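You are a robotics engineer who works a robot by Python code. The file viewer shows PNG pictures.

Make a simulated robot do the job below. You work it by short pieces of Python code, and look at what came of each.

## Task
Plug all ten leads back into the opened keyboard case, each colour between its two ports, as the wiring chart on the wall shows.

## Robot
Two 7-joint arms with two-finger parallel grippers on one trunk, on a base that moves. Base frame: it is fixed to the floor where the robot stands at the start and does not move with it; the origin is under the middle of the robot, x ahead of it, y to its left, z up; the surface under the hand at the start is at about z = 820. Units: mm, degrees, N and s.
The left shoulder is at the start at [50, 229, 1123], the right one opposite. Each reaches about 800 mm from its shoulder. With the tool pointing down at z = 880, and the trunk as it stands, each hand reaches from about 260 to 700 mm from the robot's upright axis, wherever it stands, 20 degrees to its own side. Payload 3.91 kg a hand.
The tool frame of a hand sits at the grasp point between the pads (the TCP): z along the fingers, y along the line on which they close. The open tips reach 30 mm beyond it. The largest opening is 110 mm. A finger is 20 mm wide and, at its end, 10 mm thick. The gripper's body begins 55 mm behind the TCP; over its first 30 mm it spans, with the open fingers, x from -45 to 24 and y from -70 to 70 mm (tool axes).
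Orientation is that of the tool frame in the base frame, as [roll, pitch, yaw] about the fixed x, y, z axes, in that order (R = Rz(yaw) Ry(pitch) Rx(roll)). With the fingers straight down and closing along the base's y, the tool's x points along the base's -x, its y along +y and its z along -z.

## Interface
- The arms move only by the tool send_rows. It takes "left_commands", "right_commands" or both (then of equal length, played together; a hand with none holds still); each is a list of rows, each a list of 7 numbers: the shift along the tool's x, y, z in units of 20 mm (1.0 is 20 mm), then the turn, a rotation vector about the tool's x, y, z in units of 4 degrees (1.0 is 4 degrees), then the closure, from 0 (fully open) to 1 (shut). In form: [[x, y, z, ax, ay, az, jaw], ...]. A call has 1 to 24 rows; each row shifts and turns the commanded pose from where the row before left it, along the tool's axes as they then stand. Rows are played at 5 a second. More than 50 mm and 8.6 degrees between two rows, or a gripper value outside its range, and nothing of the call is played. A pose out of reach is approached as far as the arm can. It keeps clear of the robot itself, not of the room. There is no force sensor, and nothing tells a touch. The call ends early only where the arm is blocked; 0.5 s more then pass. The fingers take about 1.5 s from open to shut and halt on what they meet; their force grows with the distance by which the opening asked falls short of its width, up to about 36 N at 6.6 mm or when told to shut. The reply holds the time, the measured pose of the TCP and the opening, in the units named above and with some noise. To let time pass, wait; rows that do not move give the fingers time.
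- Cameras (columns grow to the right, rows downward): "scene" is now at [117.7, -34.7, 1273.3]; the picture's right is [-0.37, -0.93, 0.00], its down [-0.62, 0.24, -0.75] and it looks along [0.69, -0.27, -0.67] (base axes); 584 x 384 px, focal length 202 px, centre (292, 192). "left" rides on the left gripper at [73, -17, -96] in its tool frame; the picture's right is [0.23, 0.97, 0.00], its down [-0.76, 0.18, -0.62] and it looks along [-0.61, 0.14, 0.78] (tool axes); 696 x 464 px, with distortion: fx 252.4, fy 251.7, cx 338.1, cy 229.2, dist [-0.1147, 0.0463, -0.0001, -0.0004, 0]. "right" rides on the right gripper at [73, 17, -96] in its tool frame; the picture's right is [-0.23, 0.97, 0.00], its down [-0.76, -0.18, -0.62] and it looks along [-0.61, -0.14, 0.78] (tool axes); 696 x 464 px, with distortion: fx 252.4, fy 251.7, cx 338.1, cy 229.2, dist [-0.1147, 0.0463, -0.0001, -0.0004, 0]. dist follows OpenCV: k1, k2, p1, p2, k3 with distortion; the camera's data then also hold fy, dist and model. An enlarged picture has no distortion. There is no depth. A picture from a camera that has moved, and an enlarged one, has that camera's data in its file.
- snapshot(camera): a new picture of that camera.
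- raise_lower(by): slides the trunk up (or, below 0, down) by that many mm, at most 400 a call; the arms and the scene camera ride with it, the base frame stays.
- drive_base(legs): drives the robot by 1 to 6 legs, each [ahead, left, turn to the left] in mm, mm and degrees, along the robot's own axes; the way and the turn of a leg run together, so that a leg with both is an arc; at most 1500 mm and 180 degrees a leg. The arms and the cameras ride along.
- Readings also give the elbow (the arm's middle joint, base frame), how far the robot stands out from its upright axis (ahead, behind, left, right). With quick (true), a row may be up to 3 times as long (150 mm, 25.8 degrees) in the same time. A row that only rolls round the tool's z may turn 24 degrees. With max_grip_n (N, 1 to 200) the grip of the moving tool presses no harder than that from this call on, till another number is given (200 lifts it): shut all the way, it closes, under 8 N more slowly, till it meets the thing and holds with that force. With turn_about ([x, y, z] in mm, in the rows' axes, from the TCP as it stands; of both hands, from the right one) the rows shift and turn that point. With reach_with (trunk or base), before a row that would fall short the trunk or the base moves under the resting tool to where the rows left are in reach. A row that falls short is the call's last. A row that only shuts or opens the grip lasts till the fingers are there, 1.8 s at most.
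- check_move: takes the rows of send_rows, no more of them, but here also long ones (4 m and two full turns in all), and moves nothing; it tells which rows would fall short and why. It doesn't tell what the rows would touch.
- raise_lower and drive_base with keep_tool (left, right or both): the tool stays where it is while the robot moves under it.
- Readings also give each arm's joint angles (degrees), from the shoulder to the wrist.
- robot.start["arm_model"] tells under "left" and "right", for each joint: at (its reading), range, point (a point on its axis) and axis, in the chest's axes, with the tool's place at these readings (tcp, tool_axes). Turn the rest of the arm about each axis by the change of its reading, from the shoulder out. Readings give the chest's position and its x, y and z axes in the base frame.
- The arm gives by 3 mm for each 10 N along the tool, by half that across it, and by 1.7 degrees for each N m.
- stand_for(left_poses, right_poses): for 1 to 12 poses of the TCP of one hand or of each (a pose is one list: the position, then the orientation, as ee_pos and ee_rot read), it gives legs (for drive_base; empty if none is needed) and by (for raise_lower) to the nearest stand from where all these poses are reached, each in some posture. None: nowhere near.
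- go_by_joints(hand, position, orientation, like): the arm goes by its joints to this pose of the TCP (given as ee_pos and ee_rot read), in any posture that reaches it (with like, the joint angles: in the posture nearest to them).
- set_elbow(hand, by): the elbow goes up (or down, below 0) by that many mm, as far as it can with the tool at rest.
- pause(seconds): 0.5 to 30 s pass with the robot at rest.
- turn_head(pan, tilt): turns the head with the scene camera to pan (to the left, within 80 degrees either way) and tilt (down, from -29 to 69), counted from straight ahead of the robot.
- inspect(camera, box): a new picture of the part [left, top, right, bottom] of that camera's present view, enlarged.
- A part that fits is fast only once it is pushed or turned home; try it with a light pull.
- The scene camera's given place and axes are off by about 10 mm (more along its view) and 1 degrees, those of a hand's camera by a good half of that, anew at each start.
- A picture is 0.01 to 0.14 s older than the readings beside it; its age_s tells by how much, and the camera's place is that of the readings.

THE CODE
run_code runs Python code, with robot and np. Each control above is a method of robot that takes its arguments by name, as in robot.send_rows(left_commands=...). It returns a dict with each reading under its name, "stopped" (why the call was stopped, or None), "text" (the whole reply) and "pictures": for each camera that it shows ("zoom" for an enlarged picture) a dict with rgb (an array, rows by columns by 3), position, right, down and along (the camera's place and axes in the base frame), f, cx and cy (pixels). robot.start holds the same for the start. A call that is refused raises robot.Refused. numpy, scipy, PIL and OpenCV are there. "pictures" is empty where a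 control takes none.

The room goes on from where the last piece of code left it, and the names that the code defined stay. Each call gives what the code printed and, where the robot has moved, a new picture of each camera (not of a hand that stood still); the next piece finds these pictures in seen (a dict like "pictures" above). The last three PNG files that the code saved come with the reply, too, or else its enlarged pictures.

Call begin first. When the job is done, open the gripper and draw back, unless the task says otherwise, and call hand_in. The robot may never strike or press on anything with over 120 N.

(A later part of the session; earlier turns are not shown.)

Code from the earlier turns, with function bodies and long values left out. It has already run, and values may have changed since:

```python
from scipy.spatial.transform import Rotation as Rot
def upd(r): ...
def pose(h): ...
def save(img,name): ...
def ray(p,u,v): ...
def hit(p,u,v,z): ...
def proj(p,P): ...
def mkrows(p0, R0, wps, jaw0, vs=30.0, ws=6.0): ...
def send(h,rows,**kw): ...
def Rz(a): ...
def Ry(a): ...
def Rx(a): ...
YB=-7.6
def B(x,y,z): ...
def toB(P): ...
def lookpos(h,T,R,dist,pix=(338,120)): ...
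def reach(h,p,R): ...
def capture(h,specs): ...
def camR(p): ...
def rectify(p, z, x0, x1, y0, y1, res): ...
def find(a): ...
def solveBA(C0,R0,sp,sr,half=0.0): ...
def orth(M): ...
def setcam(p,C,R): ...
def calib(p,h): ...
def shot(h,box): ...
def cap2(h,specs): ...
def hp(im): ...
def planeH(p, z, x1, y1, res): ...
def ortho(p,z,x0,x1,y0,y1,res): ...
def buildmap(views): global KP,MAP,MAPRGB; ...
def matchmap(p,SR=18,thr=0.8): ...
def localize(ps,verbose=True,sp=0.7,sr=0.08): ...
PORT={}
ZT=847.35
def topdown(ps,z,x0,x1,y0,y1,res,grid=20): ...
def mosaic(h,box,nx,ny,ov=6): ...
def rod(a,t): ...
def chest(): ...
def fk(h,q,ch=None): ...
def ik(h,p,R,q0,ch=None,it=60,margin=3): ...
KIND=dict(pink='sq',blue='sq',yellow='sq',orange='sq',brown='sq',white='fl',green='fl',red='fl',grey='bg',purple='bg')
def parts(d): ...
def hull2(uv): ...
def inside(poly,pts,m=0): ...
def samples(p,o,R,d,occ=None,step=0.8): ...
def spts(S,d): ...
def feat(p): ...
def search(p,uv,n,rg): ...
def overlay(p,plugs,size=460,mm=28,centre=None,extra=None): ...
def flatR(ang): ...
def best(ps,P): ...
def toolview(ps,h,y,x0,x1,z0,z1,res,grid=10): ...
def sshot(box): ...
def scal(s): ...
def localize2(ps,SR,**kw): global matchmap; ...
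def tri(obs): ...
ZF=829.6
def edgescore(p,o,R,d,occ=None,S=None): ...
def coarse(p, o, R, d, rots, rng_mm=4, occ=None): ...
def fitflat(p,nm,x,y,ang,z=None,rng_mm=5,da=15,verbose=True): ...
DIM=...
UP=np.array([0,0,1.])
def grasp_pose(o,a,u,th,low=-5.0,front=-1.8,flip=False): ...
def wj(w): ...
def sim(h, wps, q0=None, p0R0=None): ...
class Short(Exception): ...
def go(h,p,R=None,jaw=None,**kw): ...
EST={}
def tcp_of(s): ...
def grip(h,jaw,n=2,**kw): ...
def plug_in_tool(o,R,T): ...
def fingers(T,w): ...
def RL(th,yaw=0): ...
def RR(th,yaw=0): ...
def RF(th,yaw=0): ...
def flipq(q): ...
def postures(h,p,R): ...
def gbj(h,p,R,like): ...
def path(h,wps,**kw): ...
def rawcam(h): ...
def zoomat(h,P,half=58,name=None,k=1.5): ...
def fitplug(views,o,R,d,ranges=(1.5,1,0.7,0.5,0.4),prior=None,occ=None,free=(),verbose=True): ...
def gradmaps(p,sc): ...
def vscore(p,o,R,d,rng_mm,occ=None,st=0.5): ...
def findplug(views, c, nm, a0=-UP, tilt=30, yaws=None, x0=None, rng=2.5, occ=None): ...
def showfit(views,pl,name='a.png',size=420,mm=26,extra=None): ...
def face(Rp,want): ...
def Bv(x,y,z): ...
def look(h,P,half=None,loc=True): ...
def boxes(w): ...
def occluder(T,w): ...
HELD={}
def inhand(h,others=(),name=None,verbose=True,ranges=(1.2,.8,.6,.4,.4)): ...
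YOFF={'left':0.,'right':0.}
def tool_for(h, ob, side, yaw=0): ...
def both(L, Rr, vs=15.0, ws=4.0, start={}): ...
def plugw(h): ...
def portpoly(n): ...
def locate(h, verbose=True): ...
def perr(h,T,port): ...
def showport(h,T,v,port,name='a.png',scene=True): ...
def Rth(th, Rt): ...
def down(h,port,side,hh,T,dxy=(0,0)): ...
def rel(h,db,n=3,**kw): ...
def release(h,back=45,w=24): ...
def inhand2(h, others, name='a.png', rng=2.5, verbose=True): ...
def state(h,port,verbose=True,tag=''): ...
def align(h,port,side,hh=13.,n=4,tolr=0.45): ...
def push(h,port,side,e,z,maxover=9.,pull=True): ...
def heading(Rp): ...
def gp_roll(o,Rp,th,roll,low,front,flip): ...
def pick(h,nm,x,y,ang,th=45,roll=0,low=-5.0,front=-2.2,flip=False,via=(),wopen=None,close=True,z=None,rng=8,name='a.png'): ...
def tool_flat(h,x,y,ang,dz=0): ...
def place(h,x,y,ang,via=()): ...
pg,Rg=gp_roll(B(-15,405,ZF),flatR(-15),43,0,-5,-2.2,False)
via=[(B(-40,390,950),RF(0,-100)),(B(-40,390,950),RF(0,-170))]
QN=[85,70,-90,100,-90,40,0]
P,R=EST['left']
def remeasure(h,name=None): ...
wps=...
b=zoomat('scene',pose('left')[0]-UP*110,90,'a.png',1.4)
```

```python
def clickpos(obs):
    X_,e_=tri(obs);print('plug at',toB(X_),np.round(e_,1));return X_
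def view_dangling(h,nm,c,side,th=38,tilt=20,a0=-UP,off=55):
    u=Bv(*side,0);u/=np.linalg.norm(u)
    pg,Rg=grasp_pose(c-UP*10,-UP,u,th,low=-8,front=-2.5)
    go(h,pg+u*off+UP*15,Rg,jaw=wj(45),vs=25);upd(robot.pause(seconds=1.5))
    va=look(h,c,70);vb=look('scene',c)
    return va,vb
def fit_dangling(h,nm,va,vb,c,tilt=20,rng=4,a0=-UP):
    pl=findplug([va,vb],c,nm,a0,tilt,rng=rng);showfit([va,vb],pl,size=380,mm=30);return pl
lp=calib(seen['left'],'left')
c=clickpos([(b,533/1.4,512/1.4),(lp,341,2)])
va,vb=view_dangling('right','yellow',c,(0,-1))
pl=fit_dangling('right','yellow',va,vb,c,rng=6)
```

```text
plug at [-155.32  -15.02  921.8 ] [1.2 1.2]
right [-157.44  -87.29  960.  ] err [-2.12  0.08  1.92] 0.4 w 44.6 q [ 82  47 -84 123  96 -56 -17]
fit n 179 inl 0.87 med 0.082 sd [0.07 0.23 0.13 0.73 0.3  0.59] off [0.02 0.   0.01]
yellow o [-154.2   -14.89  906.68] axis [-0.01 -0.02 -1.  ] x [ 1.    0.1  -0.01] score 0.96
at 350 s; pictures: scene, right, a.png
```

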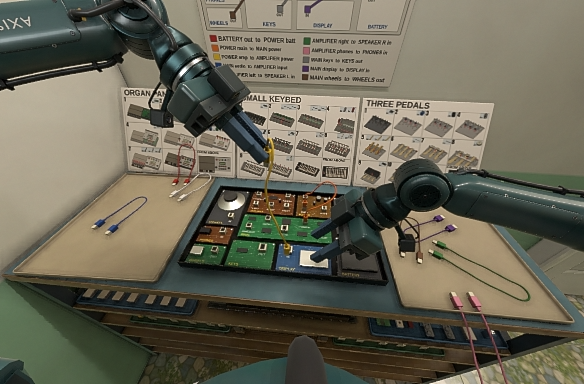

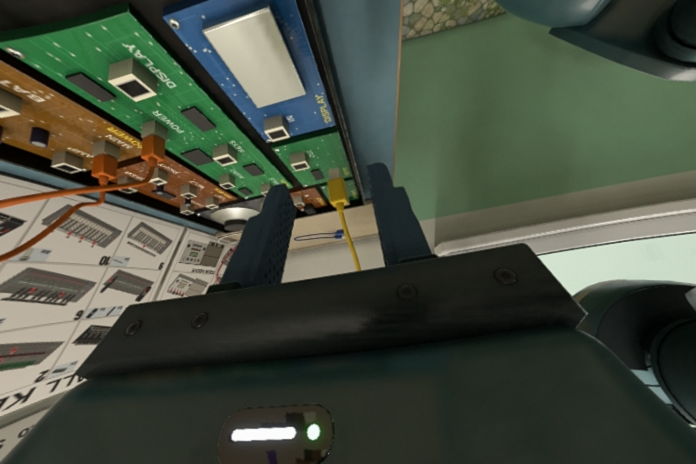

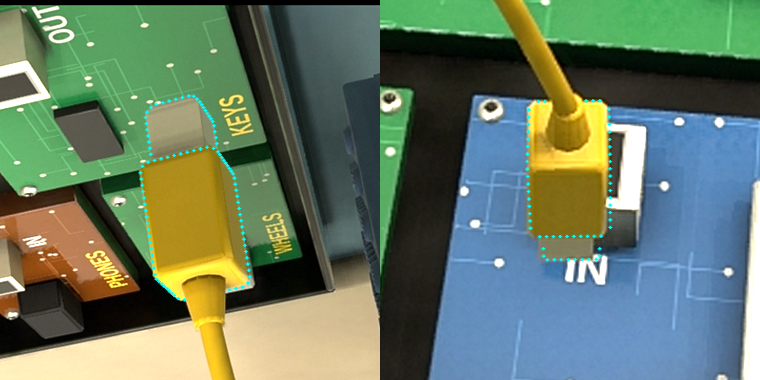

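```python
def take(h,nm,pl,va,u,th=36,low=-8.5,front=-2.5,name='a.png'):
    d=pl[2];k=0 if abs(np.cross(pl[1][:,2],u)@pl[1][:,0])>0.7 else 1;w=d['bx'] if k==0 else d['by']
    dep=d['by'] if k==0 else d['bx'];low=low-(dep-12.5)/2
    pg,Rg=grasp_pose(pl[0],pl[1][:,2],u,th,low=low,front=front)
    path(h,[(pg+u*30,Rg,wj(w+20))],vs=15,ws=4,start=tcp_of(va),verbose=False);upd(robot.pause(seconds=0.5))
    va=look(h,pl[0],70)
    path(h,[(pg,Rg)],vs=8,ws=3,start=tcp_of(va),verbose=False);upd(robot.pause(seconds=1))
    for it in range(2):
        va=look(h,pl[0],58);T=tcp_of(va);occ=occluder(T,w+20);o0=pl[0]
        s,dx,dy=vscore(va,o0,pl[1],d,4,occ);c_,dr=ray(va,*(proj(va,o0)[0]+[dx,dy]));o1=c_+dr*((o0-c_)@dr)
        o,Rp,_,q=fitplug([va],o1,pl[1],d,ranges=(1,.7,.5,.4),occ=occ,verbose=False,prior=lambda o,R:np.r_[(o-o1)@dr/0.6,Rot.from_matrix(R@pl[1].T).as_rotvec()/0.03])
        print('moved',(o-o0)@Rz(YB),'score %.2f inl %.2f'%(s,q))
        if s<0.6 or q<0.7 or np.linalg.norm(o-o0)>3.5:
            save(overlay(va,[(o,Rp,d)],500,35),name);raise Short('plug not where expected')
        pg,Rg=grasp_pose(o,pl[1][:,2],u,th,low=low,front=front);er=pg-T[0]
        if it==1 or np.linalg.norm(er)<1.2:break
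        path(h,[(pg,T[1],None,2)],start=T,verbose=False);upd(robot.pause(seconds=0.7));pl=(o,pl[1],d)
    ot,Rt=plug_in_tool(o,pl[1],T);ot[1]=YOFF[h];print('expected',ot)
    HELD[h]=dict(nm=nm,o=ot,R=Rth(np.degrees(np.arctan2(Rt[0,2],Rt[2,2])),Rt),sth=2)
    grip(h,1.0);remeasure(h,name)
take('right','yellow',pl,va,face(pl[1],Bv(0,-1,0)),th=35)
```

```text
moved [ 2.03 -0.51 -0.71] score 0.90 inl 0.95
moved [ 0.02 -0.08  0.01] score 0.96 inl 0.99
expected [ 5.95 -0.08 35.2 ]
right width 11.8
fit n 91 inl 1.00 med 0.034 sd [0.12 0.54 0.35 0.81 0.28 0.53] off []
right in hand [ 5.98 -0.14 35.24] tip [12.01 -0.21 43.46] theta 36.2 n [-0.   -1.   -0.01] loc [0.15]
at 357 s; pictures: scene, right, a.png
```

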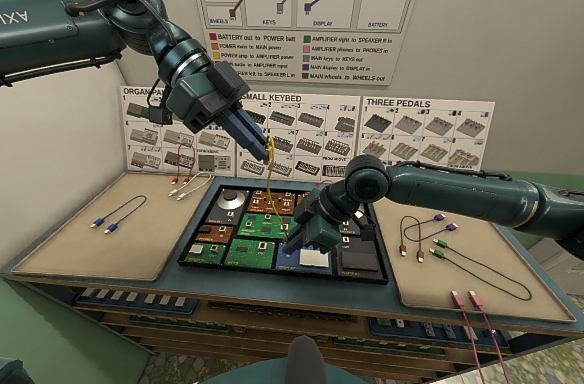

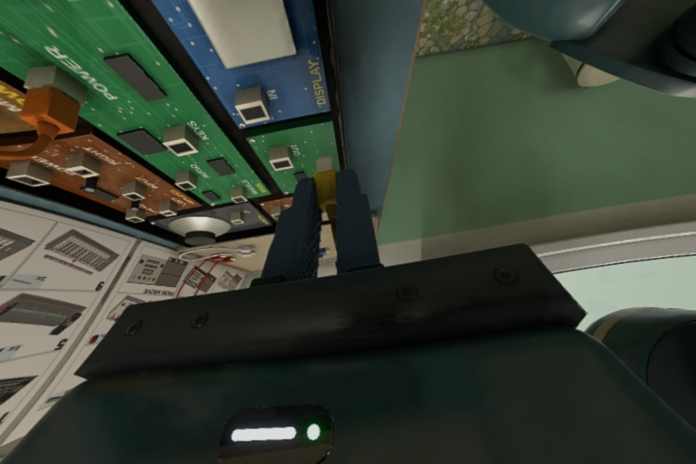

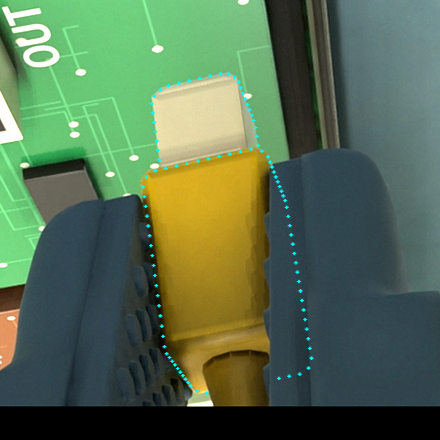

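```python
pt=PORT['yellow1']
L=[tool_for('left',(-110,30,1020),(0,1)),tool_for('left',(60,30,1000),(0,1)),tool_for('left',(pt['x'],pt['y'],ZT+35),(0,1))]
Rr=[tool_for('right',(-130,-110,1000),(0,-1)),tool_for('right',(70,-115,1010),(0,-1)),tool_for('right',(95,-110,985),(0,-1))]
print(sim('left',L),sim('right',Rr))
both(L,Rr)
upd(robot.turn_head(pan=0,tilt=45));upd(robot.pause(seconds=1))
r=inhand2('left',('scene',),'a.png')
zoomat('scene',B(60,-40,900),85,'b.png',1.4);
```

```text
[(array([ 113.,   55., -108.,  113.,  -45.,   50.,  133.]), 0, array([-296.,  425., 1193.])), (array([ 101.,   32., -103.,   65.,  -36.,   66.,  111.]), 0, array([-206.,  330., 1168.])), (array([  87.,   22., -102.,   48.,  -36.,   63.,   99.]), 0, array([-181.,  279., 1102.]))] [(array([ 90.,  51., -78., 117., 110., -67., -24.]), 0, array([-261., -503., 1128.])), (array([ 92.,  25., -78.,  60., 115., -81., -55.]), 0, array([-185., -391., 1135.])), (array([ 90.,  20., -78.,  49., 114., -81., -62.]), 0, array([-175., -363., 1127.]))]
left [ 89.24  30.57 909.1 ] err [-3.09  0.67 -1.76] q [  85   22 -100   49  -38   62  100]
right [  95.5  -125.98 1016.2 ] err [ 0.61  0.03 -0.76] q [ 88  20 -76  48 111 -82 -62]
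fit n 86 inl 0.93 med 0.057 sd [0.06 0.6  0.18 0.99 0.3  0.58] off []
left in hand [ 6.03 -0.37 34.82] tip [13.66 -0.34 41.59] theta 48.4 n [-0.   -1.    0.01] loc [0.15]
depth shift 0.5 per view [0.5] [0.92] loc [0.15, 0.15]
fit n 111 inl 0.89 med 0.065 sd [0.07 0.41 0.14 0.97 0.35 0.6 ] off [-0.   -0.01 -0.  ]
left 2-view in hand [ 5.87 -0.32 35.13] theta 48.3
at 367 s; pictures: scene, right, left, a.png, b.png
```

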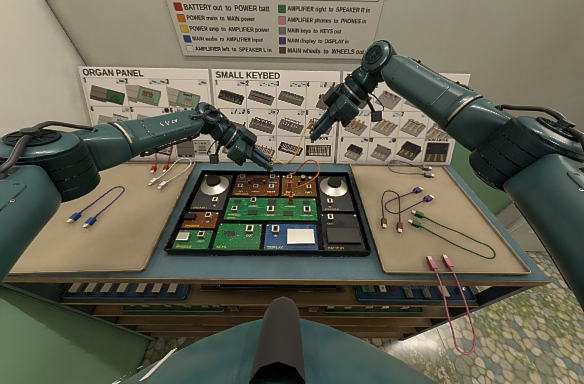

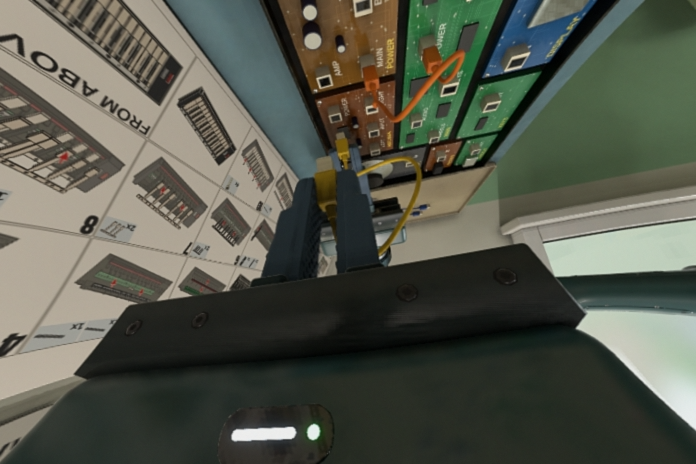

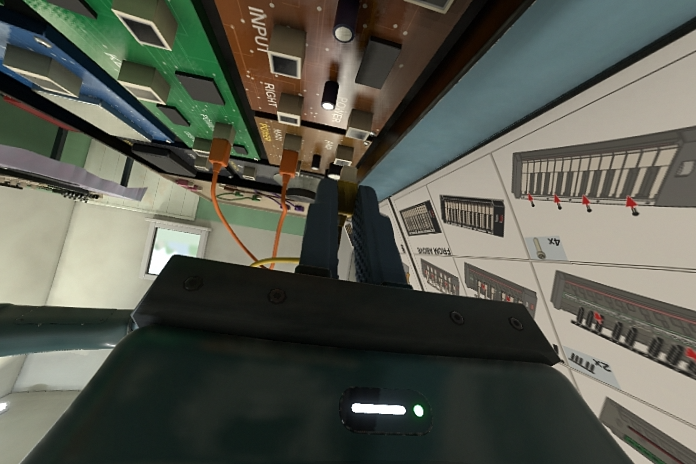

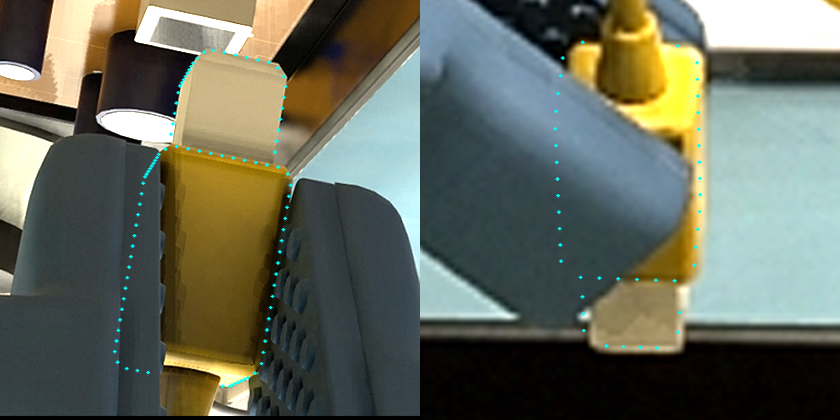

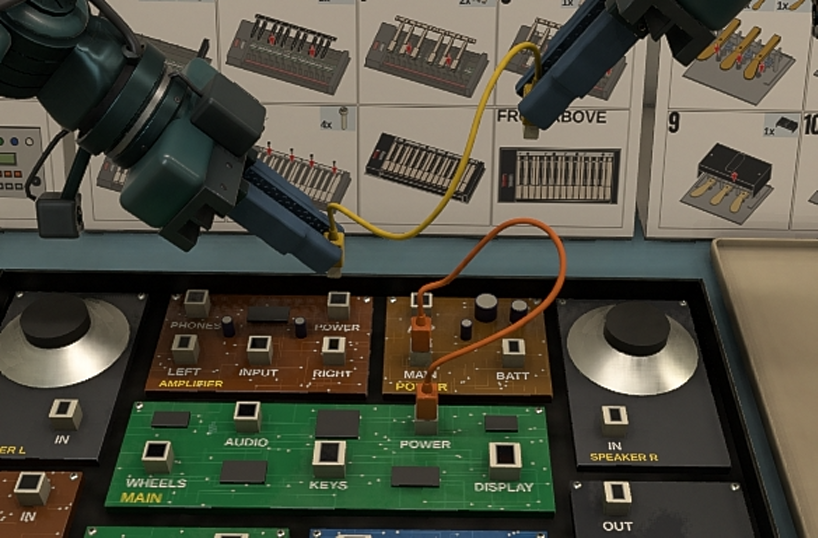

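```python
def side_theta(h,cam='scene',name='a.png',n=3):
    H=HELD[h];d=DIM[KIND[H['nm']]];T,v=locate(h,False);o=T[0]+T[1]@H['o'];Rp=T[1]@H['R']
    k=int(np.argmax(np.abs(H['R'][1])));occ=occluder(T,d['bx'] if k==0 else d['by'])
    xs=[zoomat(cam,o,49 if cam=='scene' else 58) for i in range(n)];x=xs[0]
    x['rgb']=np.mean([a['rgb'] for a in xs],0).round().astype(np.uint8)
    s,dx,dy=vscore(x,o,Rp,d,2.5,occ,0.25);c_,dr=ray(x,*(proj(x,o)[0]+[dx,dy]));o1=c_+dr*((o-c_)@dr);ty=T[1][:,1]
    def prior(o2,R2):
        rv=Rot.from_matrix(R2@Rp.T).as_rotvec();return np.r_[(o2-o1)@dr/0.05,(rv-ty*(rv@ty))/0.001]
    o2,R2,_,q=fitplug([x],o1,Rp,d,ranges=(.8,.6,.5,.5,.5),occ=occ,prior=prior)
    Rt=T[1].T@R2;th=np.degrees(np.arctan2(Rt[0,2],Rt[2,2]));print('side theta %.1f'%th,'score %.2f'%s)
    if name:save(overlay(x,[(o2,R2,d)],520,20),name)
    return th
HELD['left'].update(o=r[0],R=r[1])
side_theta('left')
```

```text
fit n 25 inl 0.56 med 0.225 sd [0.59 0.4  0.73 1.83 0.25 0.06] off []
side theta 48.1 score 0.92
at 367 s; pictures: a.png
```

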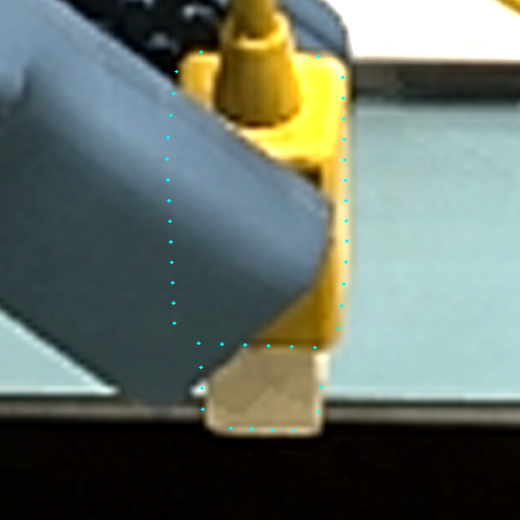

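```python
def set_theta(h,th):
    H=HELD[h];tip=H['o']+H['R'][:,2]*3;H['R']=Rth(th,H['R']);H['o']=tip-H['R'][:,2]*3
set_theta('left',47.2)
def insert(h,port,side,name='a.png',scene=True):
    e,z,T,v=align(h,port,side)
    H=HELD[h];d=DIM[KIND[H['nm']]];p=PORT[port];c=B(p['x'],p['y'],ZT+8)
    ims=[overlay(x,[(T[0]+T[1]@H['o'],T[1]@H['R'],d)],340,22,centre=c,extra=portpoly(port)) for x in [v]+([look('scene',c)] if scene else [])]
    try:T,v=push(h,port,side,e,z)
    except Short:
        T,v=locate(h,False);ims.append(overlay(v,[(T[0]+T[1]@H['o'],T[1]@H['R'],d)],340,22,centre=c,extra=portpoly(port)));save(np.hstack(ims),name);raise
    ims.append(overlay(v,[(T[0]+T[1]@H['o'],T[1]@H['R'],d)],340,22,centre=c,extra=portpoly(port)));save(np.hstack(ims),name)
insert('left','yellow1',(0,1))
```

```text
align tip (-2.02 1.65) h 33.73 tilt (0.0 0.8)
  align tip (0.80 -0.35) h 12.48 tilt (0.0 0.3)
  align tip (0.86 0.75) h 13.51 tilt (0.0 0.3)
  align tip (-0.23 -1.45) h 13.33 tilt (0.0 0.3)
  align tip (-0.22 0.45) h 13.22 tilt (0.0 0.3)
  enter tip (0.02 0.30) h 8.20 tilt (0.0 0.2)
  push over 4.0 tip (0.04 0.32) h 6.46 tilt (0.0 0.1)
  push over 5.3 tip (0.06 0.32) h 5.16 tilt (0.1 0.0)
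  push over 7.0 tip (0.04 0.27) h 4.55 tilt (0.3 -0.2)
  push over 7.8 tip (0.06 0.33) h 0.68 tilt (0.0 0.1)
  push over 5.5 tip (0.06 0.35) h 0.32 tilt (0.2 -0.1)
  push over 6.6 tip (0.07 0.36) h 0.26 tilt (0.2 -0.2)
  pull tip (0.04 0.38) h 0.25 tilt (0.0 0.2)
at 383 s; pictures: scene, left, a.png
```

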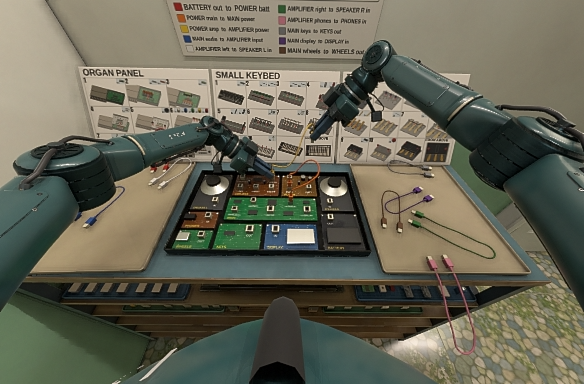

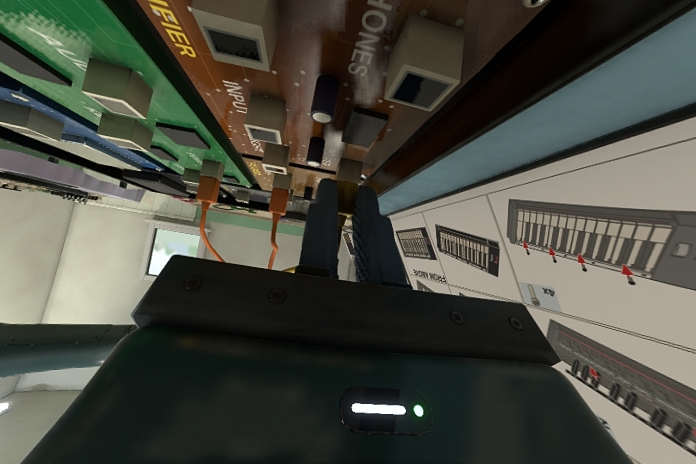

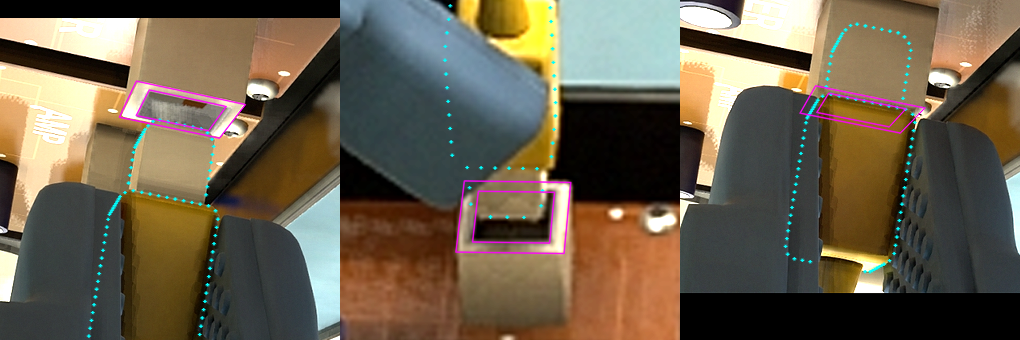

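```python
release('left')
P,R=pose('left');go('left',B(40,150,980),R,jaw=wj(60))
pt=PORT['yellow2']
path('right',[tool_for('right',(125,-60,960),(0,-1)),tool_for('right',(105,-48,915),(0,-1))],vs=10,ws=3)
zoomat('scene',B(60,-40,900),75,'b.png',1.3);zoomat('left',B(70,-20,900),130,'a.png',1.1);
```

```text
left width 23.5
after release tool at [ 91.71  30.09 873.97]
left [ 39.09 151.6  979.4 ] err [-0.91  1.6  -0.6 ] 0.4 w 59.6 q [ 93  46 -99  69 -40  69 102]
right [105.02 -64.27 945.3 ] err [ 0.13 -0.27 -1.66] 0.4 w 11.8 q [ 82   9 -75  40 106 -75 -64]
at 391 s; pictures: scene, right, left, b.png, a.png
```

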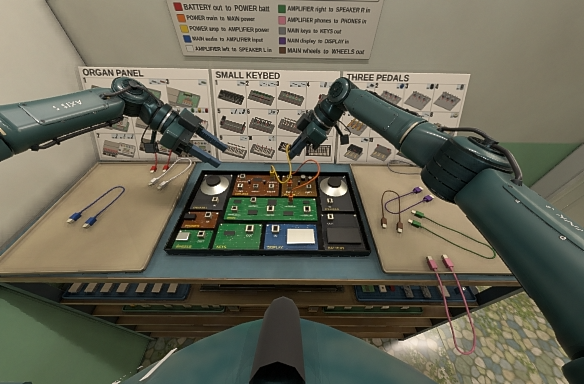

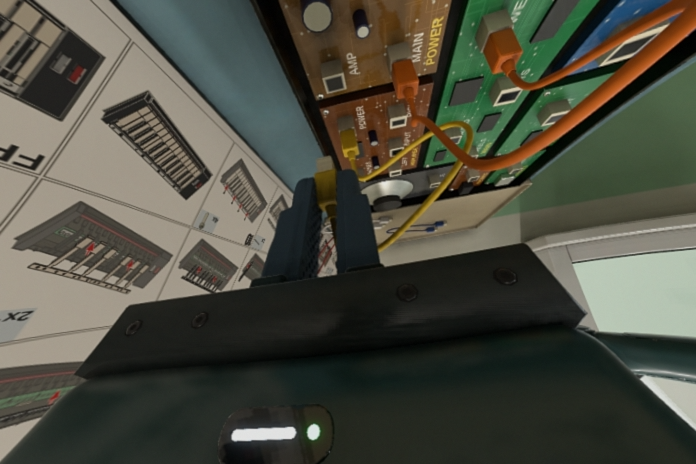

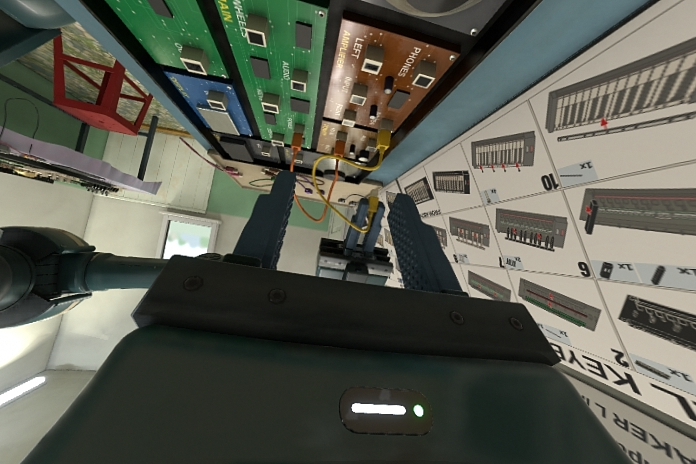

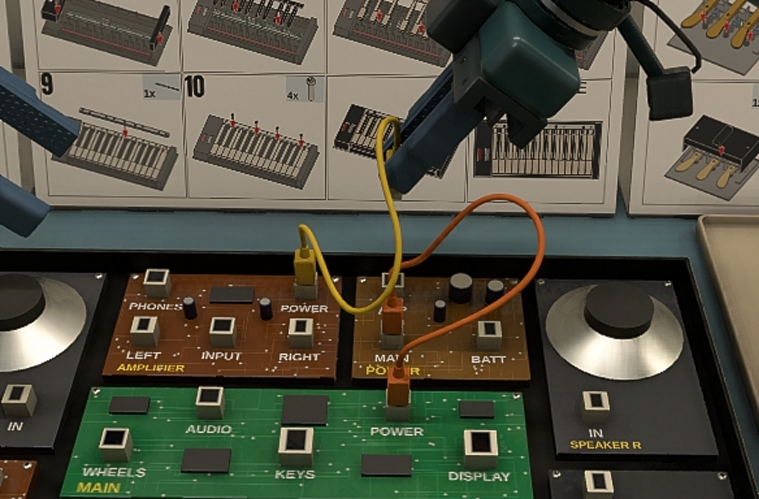

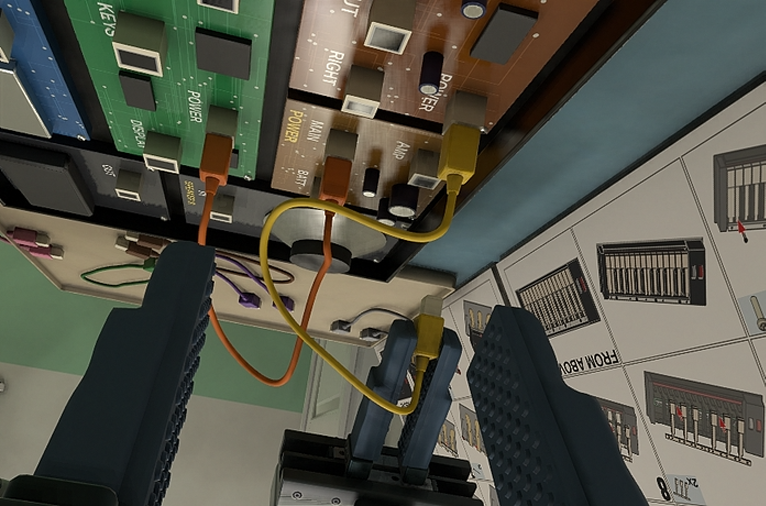

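```python
path('right',[tool_for('right',(pt['x'],pt['y'],ZT+30),(0,-1))],vs=8,ws=3);upd(robot.pause(seconds=0.5))
r=inhand2('right',('left','scene'),'b.png');HELD['right'].update(o=r[0],R=r[1])
insert('right','yellow2',(0,-1))
```

```text
right [ 92.65 -63.   909.2 ] err [ 0.61  0.76 -0.11] 0.3 w 11.8 q [ 78  11 -75  44 105 -72 -64]
fit n 91 inl 1.00 med 0.059 sd [0.17 0.51 0.32 0.81 0.33 0.57] off []
right in hand [ 6.09 -0.13 35.06] tip [12.12 -0.17 43.29] theta 36.2 n [ 0.   -1.   -0.01] loc [0.15]
depth shift 0.0 per view [-0.5  0. ] [0.8  0.85] loc [0.15, 0.15, 0.15]
fit n 189 inl 0.90 med 0.092 sd [0.08 0.2  0.12 0.73 0.27 0.54] off [-0.01  0.   -0.   -0.    0.   -0.  ]
right 2-view in hand [ 6.08 -0.12 35.07] theta 36.0
  align tip (-0.07 -0.23) h 30.86 tilt (-0.2 0.1)
  align tip (0.84 0.66) h 13.02 tilt (-0.2 0.1)
  align tip (-0.02 -0.08) h 12.69 tilt (-0.2 0.1)
  enter tip (-0.11 -0.42) h 7.68 tilt (-0.2 0.1)
  push over 4.0 tip (-0.11 -0.43) h 6.37 tilt (-0.2 0.0)
  push over 5.7 tip (-0.11 -0.41) h 5.28 tilt (-0.2 0.2)
  push over 7.6 tip (-0.09 -0.38) h 4.19 tilt (-0.2 0.1)
  push over 8.0 tip (-0.11 -0.24) h 0.73 tilt (-0.2 -0.1)
  push over 6.0 tip (-0.11 -0.19) h 0.20 tilt (-0.2 0.1)
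  push over 7.0 tip (-0.10 -0.17) h 0.14 tilt (-0.2 0.1)
  pull tip (-0.12 -0.23) h 0.16 tilt (-0.2 -0.2)
at 407 s; pictures: scene, right, b.png, a.png
```

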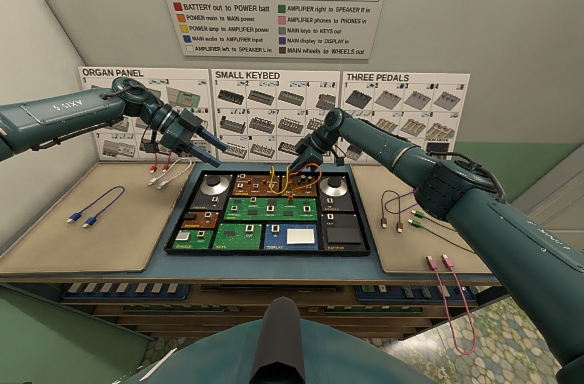

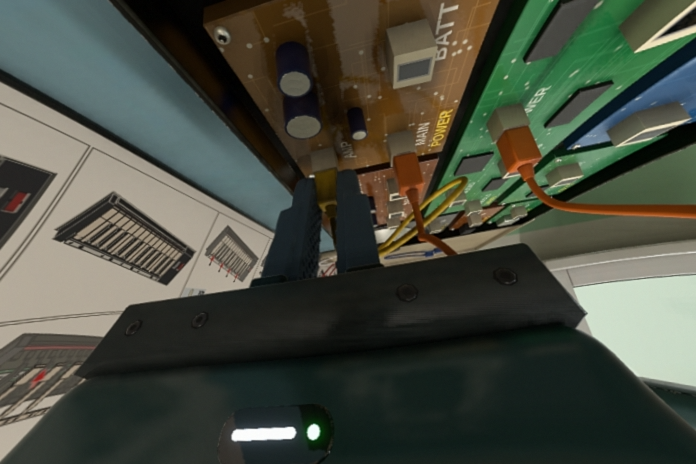

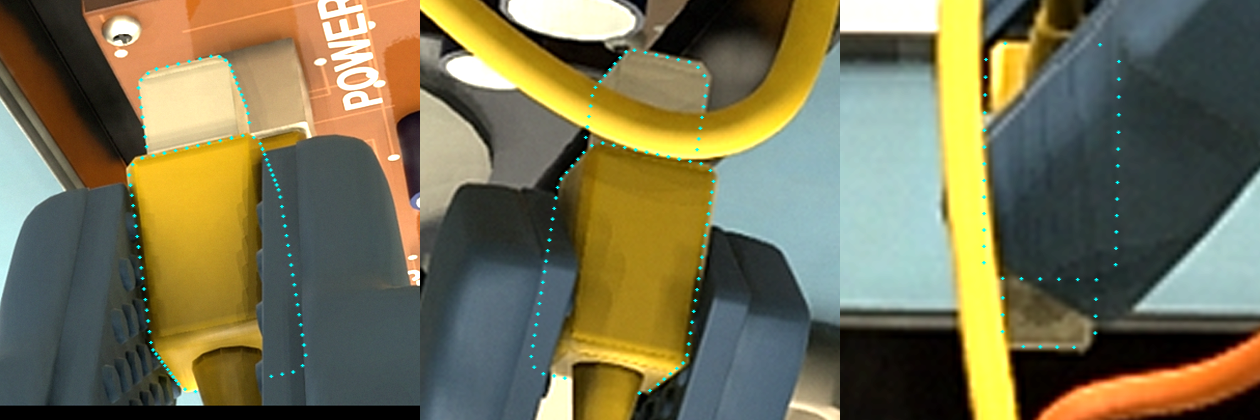

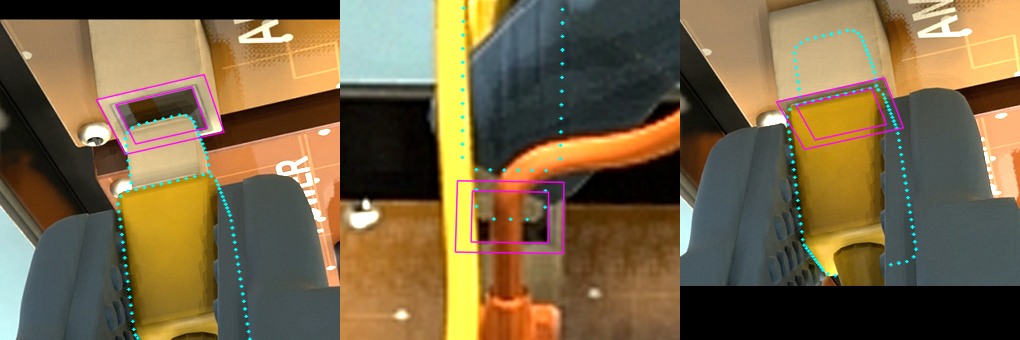

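```python
release('right')
zoomat('scene',B(60,-80,910),65,'a.png',1.2);
```

```text
right width 23.3
after release tool at [ 92.16 -62.43 879.61]
at 411 s; pictures: scene, right, a.png
```

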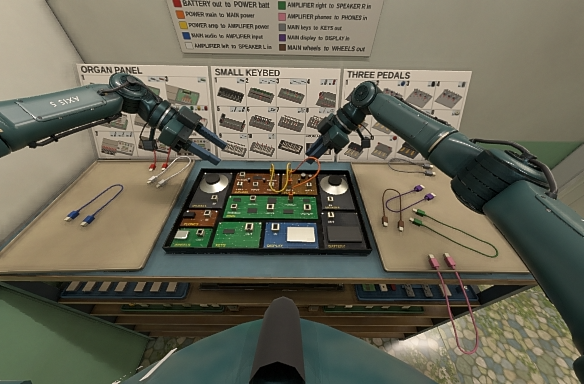

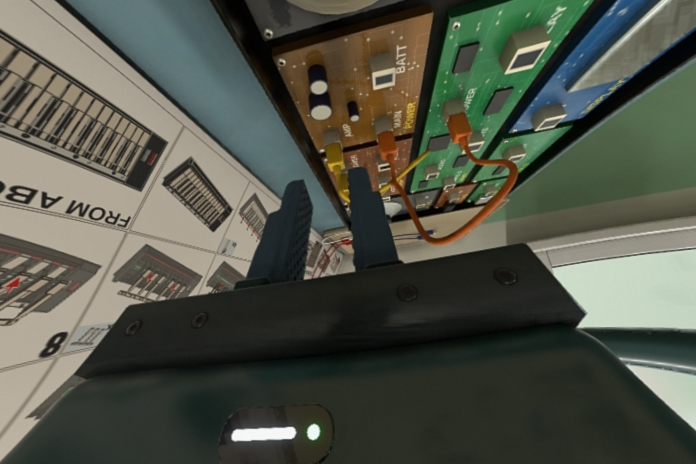

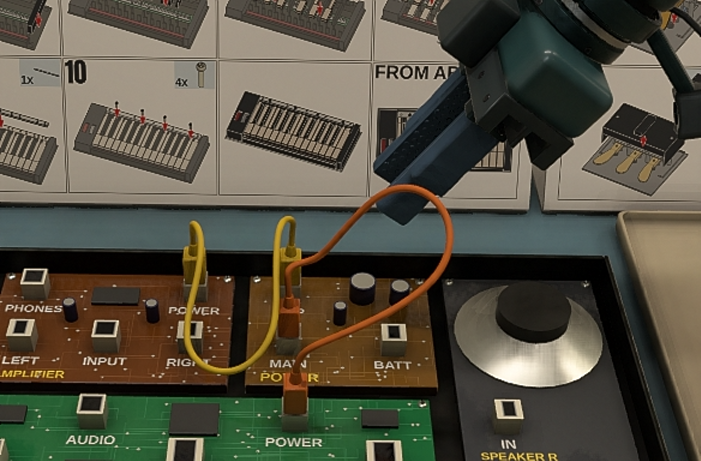

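```python
P,R=pose('right');go('right',B(60,-170,1020),R)
wps=[(B(-20,-40,1010),RF(0,60))];print(sim('right',wps));path('right',wps,vs=20)
grip('right',wj(50));upd(robot.pause(seconds=0.5))
v1=look('right',B(40,-30,870),120);v2=look('left',B(40,-20,870),100);v3=look('scene',B(40,-20,870))
save(np.hstack([v1['rgb'],v2['rgb']]),'a.png');save(v3['rgb'],'b.png')
```

```text
right [  59.44 -168.01 1020.1 ] err [-0.56  1.99  0.1 ] 0.4 w 23.3 q [ 85  31 -70  65 109 -84 -56]
[(array([ 99.,   8., -88.,  72.,  97., -96.,   4.]), 0, array([-167., -300., 1166.]))]
right [ -20.74  -40.4  1011.7 ] err [-0.74 -0.4   1.7 ] 0.2 w 23.3 q [ 98   8 -87  72  96 -97   4]
right width 49.5
at 416 s; pictures: scene, right, a.png, b.png
```

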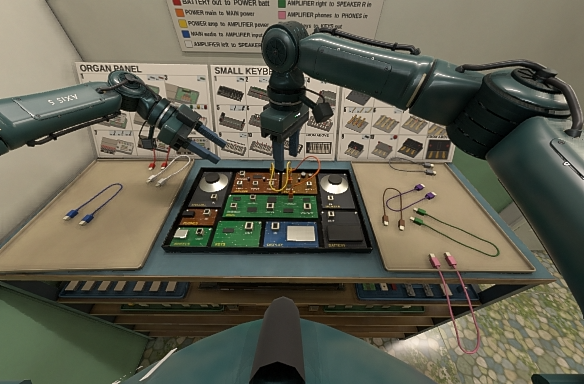

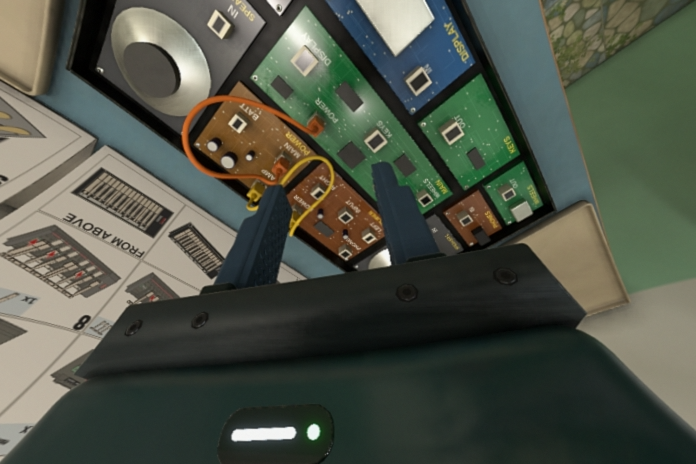

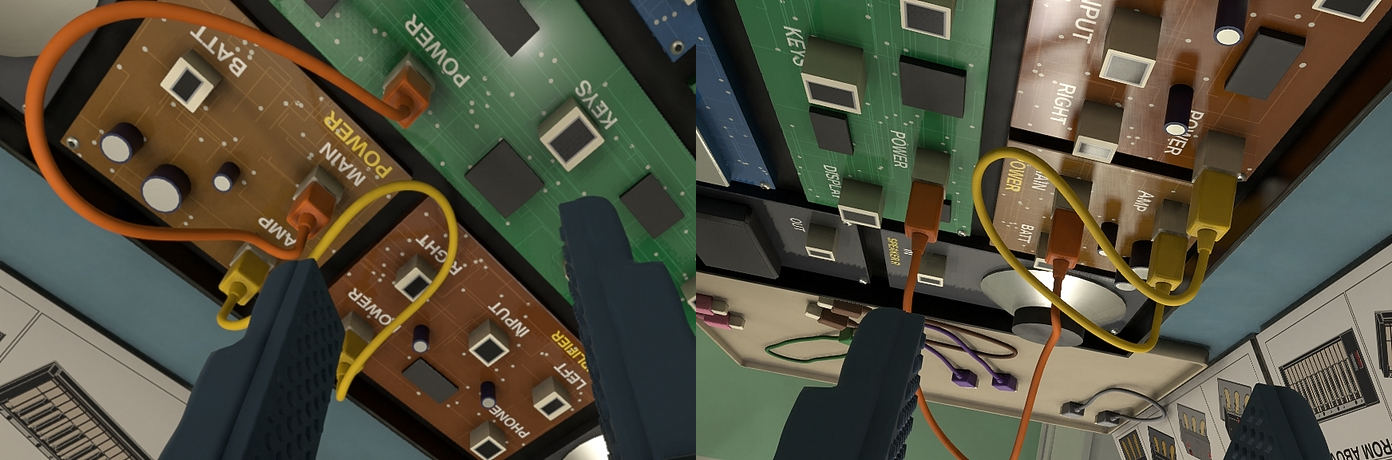

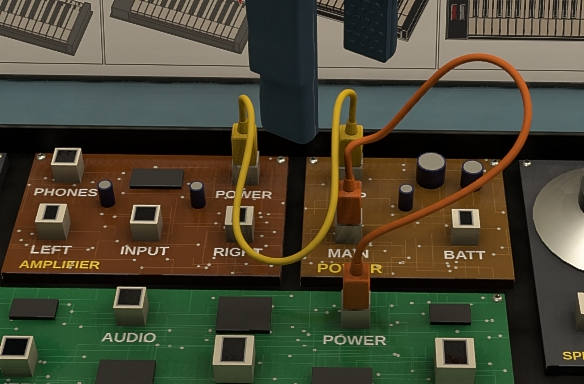

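```python
def curve3(pa,ptsa,pb,polyb,z=(835,1000)):
    polyb=np.array(polyb,float);dense=np.vstack([a+(b-a)*np.linspace(0,1,20)[:,None] for a,b in zip(polyb[:-1],polyb[1:])]);out=[]
    for u,v in ptsa:
        zs=np.arange(*z,0.5);Ps=np.array([hit(pa,u,v,q) for q in zs]);uv=proj(pb,Ps)
        dd=np.linalg.norm(uv[:,None]-dense[None],axis=2).min(1)
        loc=[i for i in range(1,len(dd)-1) if dd[i]<=dd[i-1] and dd[i]<dd[i+1] and dd[i]<6]
        print((u,v),[toB(Ps[i]).round(0).tolist() for i in loc])
curve3(v3,[(249,150),(238,215),(250,250),(281,261),(312,247),(331,205)],v1,[(342,398),(365,360),(410,310),(443,270),(455,235),(445,200),(415,186),(380,192),(345,218),(315,255)])
curve3(v3,[(400,112),(480,58),(528,120),(490,175),(410,220)],v1,[(405,105),(370,100),(300,58),(230,20),(160,5),(90,22),(42,70),(32,130),(60,190),(120,228),(200,237),(280,240)])
```

```text
(249, 150) [[56.0, 1.0, 884.0], [53.0, 1.0, 886.0], [51.0, 1.0, 888.0]]
(238, 215) [[35.0, 7.0, 860.0], [33.0, 6.0, 862.0]]
(250, 250) [[16.0, -0.0, 854.0]]
(281, 261) [[10.0, -16.0, 854.0]]
(312, 247) [[37.0, -30.0, 836.0], [36.0, -30.0, 838.0], [34.0, -30.0, 839.0], [25.0, -30.0, 848.0], [22.0, -30.0, 850.0], [21.0, -30.0, 852.0], [20.0, -30.0, 852.0], [18.0, -30.0, 855.0]]
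(331, 205) [[38.0, -39.0, 864.0], [36.0, -39.0, 866.0], [35.0, -39.0, 868.0], [33.0, -39.0, 869.0], [32.0, -39.0, 870.0], [30.0, -39.0, 872.0], [29.0, -40.0, 873.0], [28.0, -40.0, 874.0], [26.0, -40.0, 876.0], [25.0, -40.0, 876.0], [23.0, -40.0, 878.0], [22.0, -40.0, 879.0], [21.0, -40.0, 880.0], [18.0, -40.0, 883.0], [5.0, -40.0, 895.0], [4.0, -40.0, 896.0], [3.0, -40.0, 897.0]]
(400, 112) [[52.0, -72.0, 912.0], [50.0, -72.0, 914.0], [47.0, -72.0, 916.0]]
(480, 58) [[43.0, -106.0, 950.0]]
(528, 120) [[41.0, -131.0, 918.0], [39.0, -131.0, 919.0], [37.0, -130.0, 920.0], [35.0, -130.0, 922.0], [33.0, -129.0, 924.0], [31.0, -129.0, 925.0], [29.0, -129.0, 926.0], [28.0, -128.0, 928.0]]
(490, 175) [[-3.0, -110.0, 922.0]]
(410, 220) [[-9.0, -76.0, 900.0]]
at 416 s; pictures: none, as the robot has not moved
```

```python
def tipat(b,R):return B(*b)-30*R[:,2],R
R=RF(8,0)
wps=[tipat((28,5,960),R),tipat((30,5,885),R)];print(sim('right',wps+[tipat((95,0,950),RF(12)),tipat((158,0,900),RF(22))]))
go('left',B(-20,230,1010),pose('left')[1])
path('right',[(*w,wj(16)) for w in wps],vs=15)
upd(robot.pause(seconds=0.5));T,v=locate('right',False)
path('right',[tipat((30,5,854),R)],vs=6,start=T);upd(robot.pause(seconds=0.5))
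a=zoomat('right',B(30,5,858),70);b=zoomat('left',B(30,5,858),58)
save(np.hstack([a['rgb'],b['rgb']]),'a.png')
```

```text
[(array([ 98.,  -2., -91.,  59.,  90., -89.,  61.]), 0, array([-167., -246., 1160.])), (array([ 91.,  -2., -95.,  59.,  86., -82.,  62.]), 0, array([-164., -247., 1122.])), (array([ 96., -10., -92.,  36.,  87., -84.,  46.]), 0, array([-173., -202., 1149.])), (array([ 88., -15., -90.,  23.,  75., -70.,  41.]), np.float64(6.5), array([-180., -174., 1110.]))]
left [ -21.05  228.83 1012.1 ] err [-1.05 -1.17  2.1 ] 0.1 w 59.6 q [ 98  62 -98  81 -41  76 103]
right [ 25.18   5.58 913.3 ] err [-0.64  0.58 -1.41] 0.2 w 15.4 q [ 90  -2 -94  59  85 -83  61]
right [ 25.22   3.77 883.8 ] err [-0.6  -1.23  0.09] 0.2 w 15.4 q [ 88  -2 -98  58  86 -79  62]
at 424 s; pictures: scene, right, left, a.png
```

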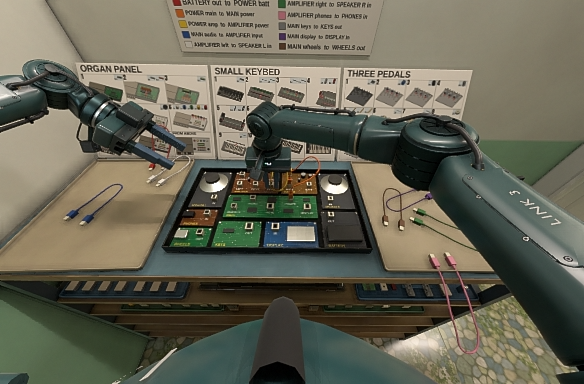

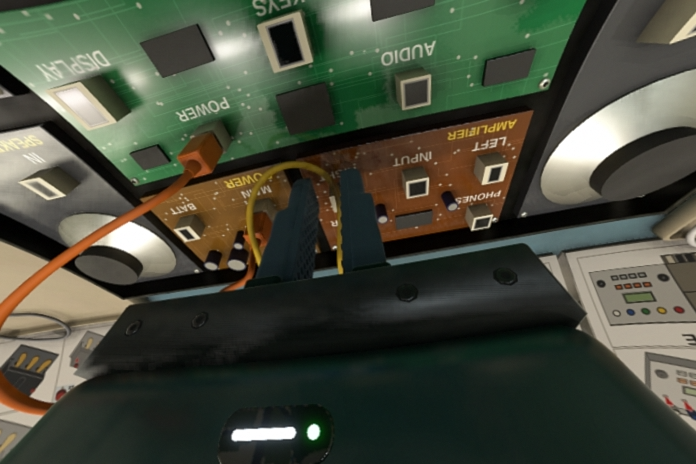

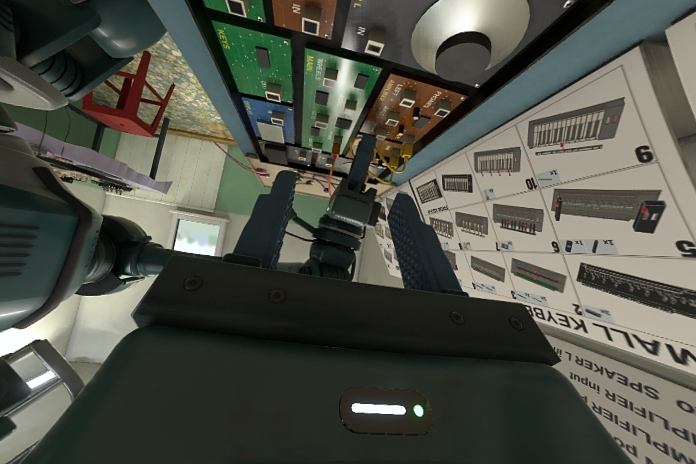

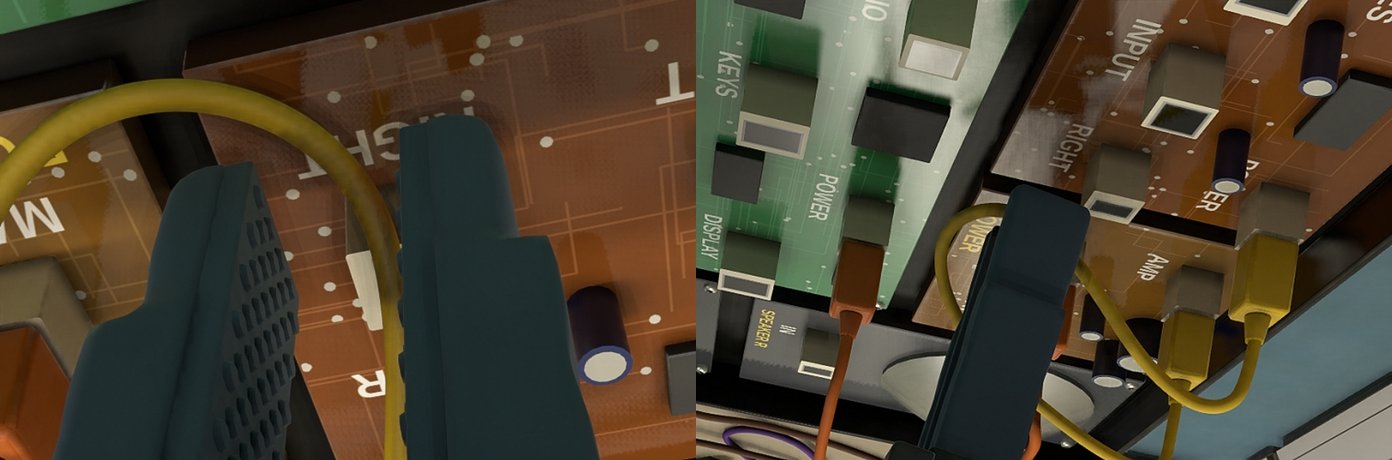

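```python
rel('right',(0,0,-2))
grip('right',wj(1.8))
path('right',[tipat((32,4,895),RF(8)),tipat((55,0,930),RF(8))],vs=8,ws=3)
a=zoomat('left',B(70,0,900),90)
path('right',[tipat((92,-3,945),RF(12)),tipat((130,-5,932),RF(20)),tipat((150,-5,905),RF(28))],vs=8,ws=3)
b=zoomat('left',B(110,0,900),90)
save(np.hstack([a['rgb'],b['rgb']]),'a.png')
```

```text
right width 2.0
right [ 51.02   0.25 958.9 ] err [ 0.19  0.25 -0.81] 0.3 w 2.0 q [ 94  -4 -92  50  88 -86  55]
right [133.06  -3.73 936.4 ] err [-2.85  1.27  4.91] 0.4 w 1.7 q [ 91  -8 -97  41  74 -68  53]
at 432 s; pictures: scene, right, a.png
```

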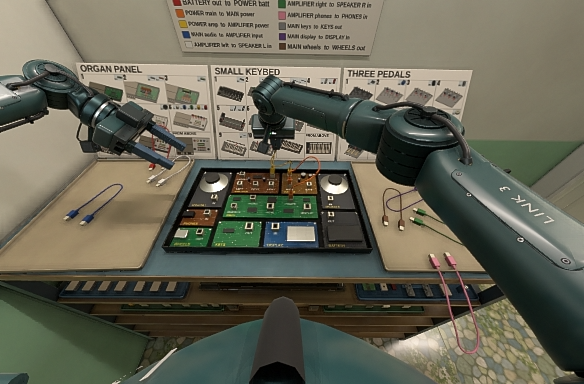

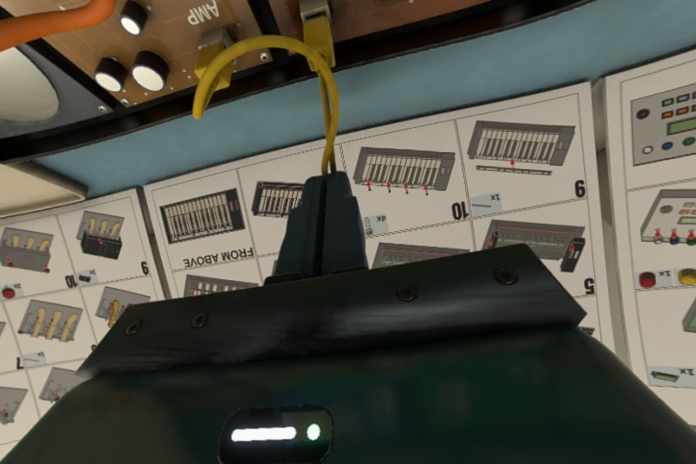

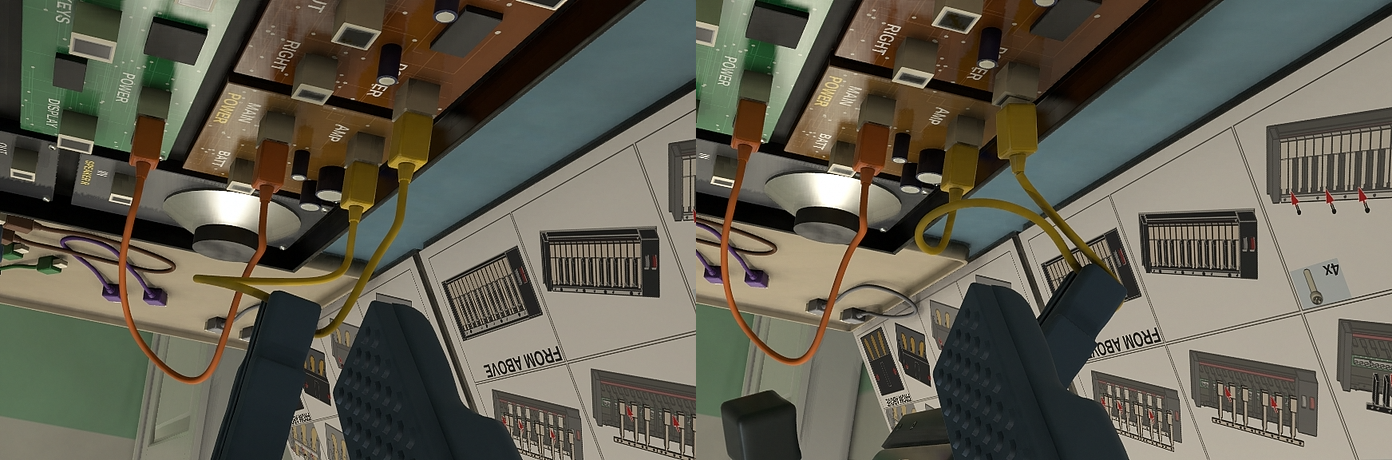

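```python
a0=zoomat('left',B(92,8,860),58)
path('right',[tipat((132,-5,905),RF(26))],vs=6,ws=3)
a=zoomat('left',B(92,8,860),58);b=zoomat('scene',B(92,-10,865),49)
save(np.hstack([a0['rgb'],a['rgb']]),'a.png');save(b['rgb'],'b.png')
```

```text
right [121.99  -6.93 932.3 ] err [ 3.14 -1.93  0.34] 0.6 w 1.7 q [  93   -6 -101   46   78  -68   56]
at 433 s; pictures: scene, right, a.png, b.png
```

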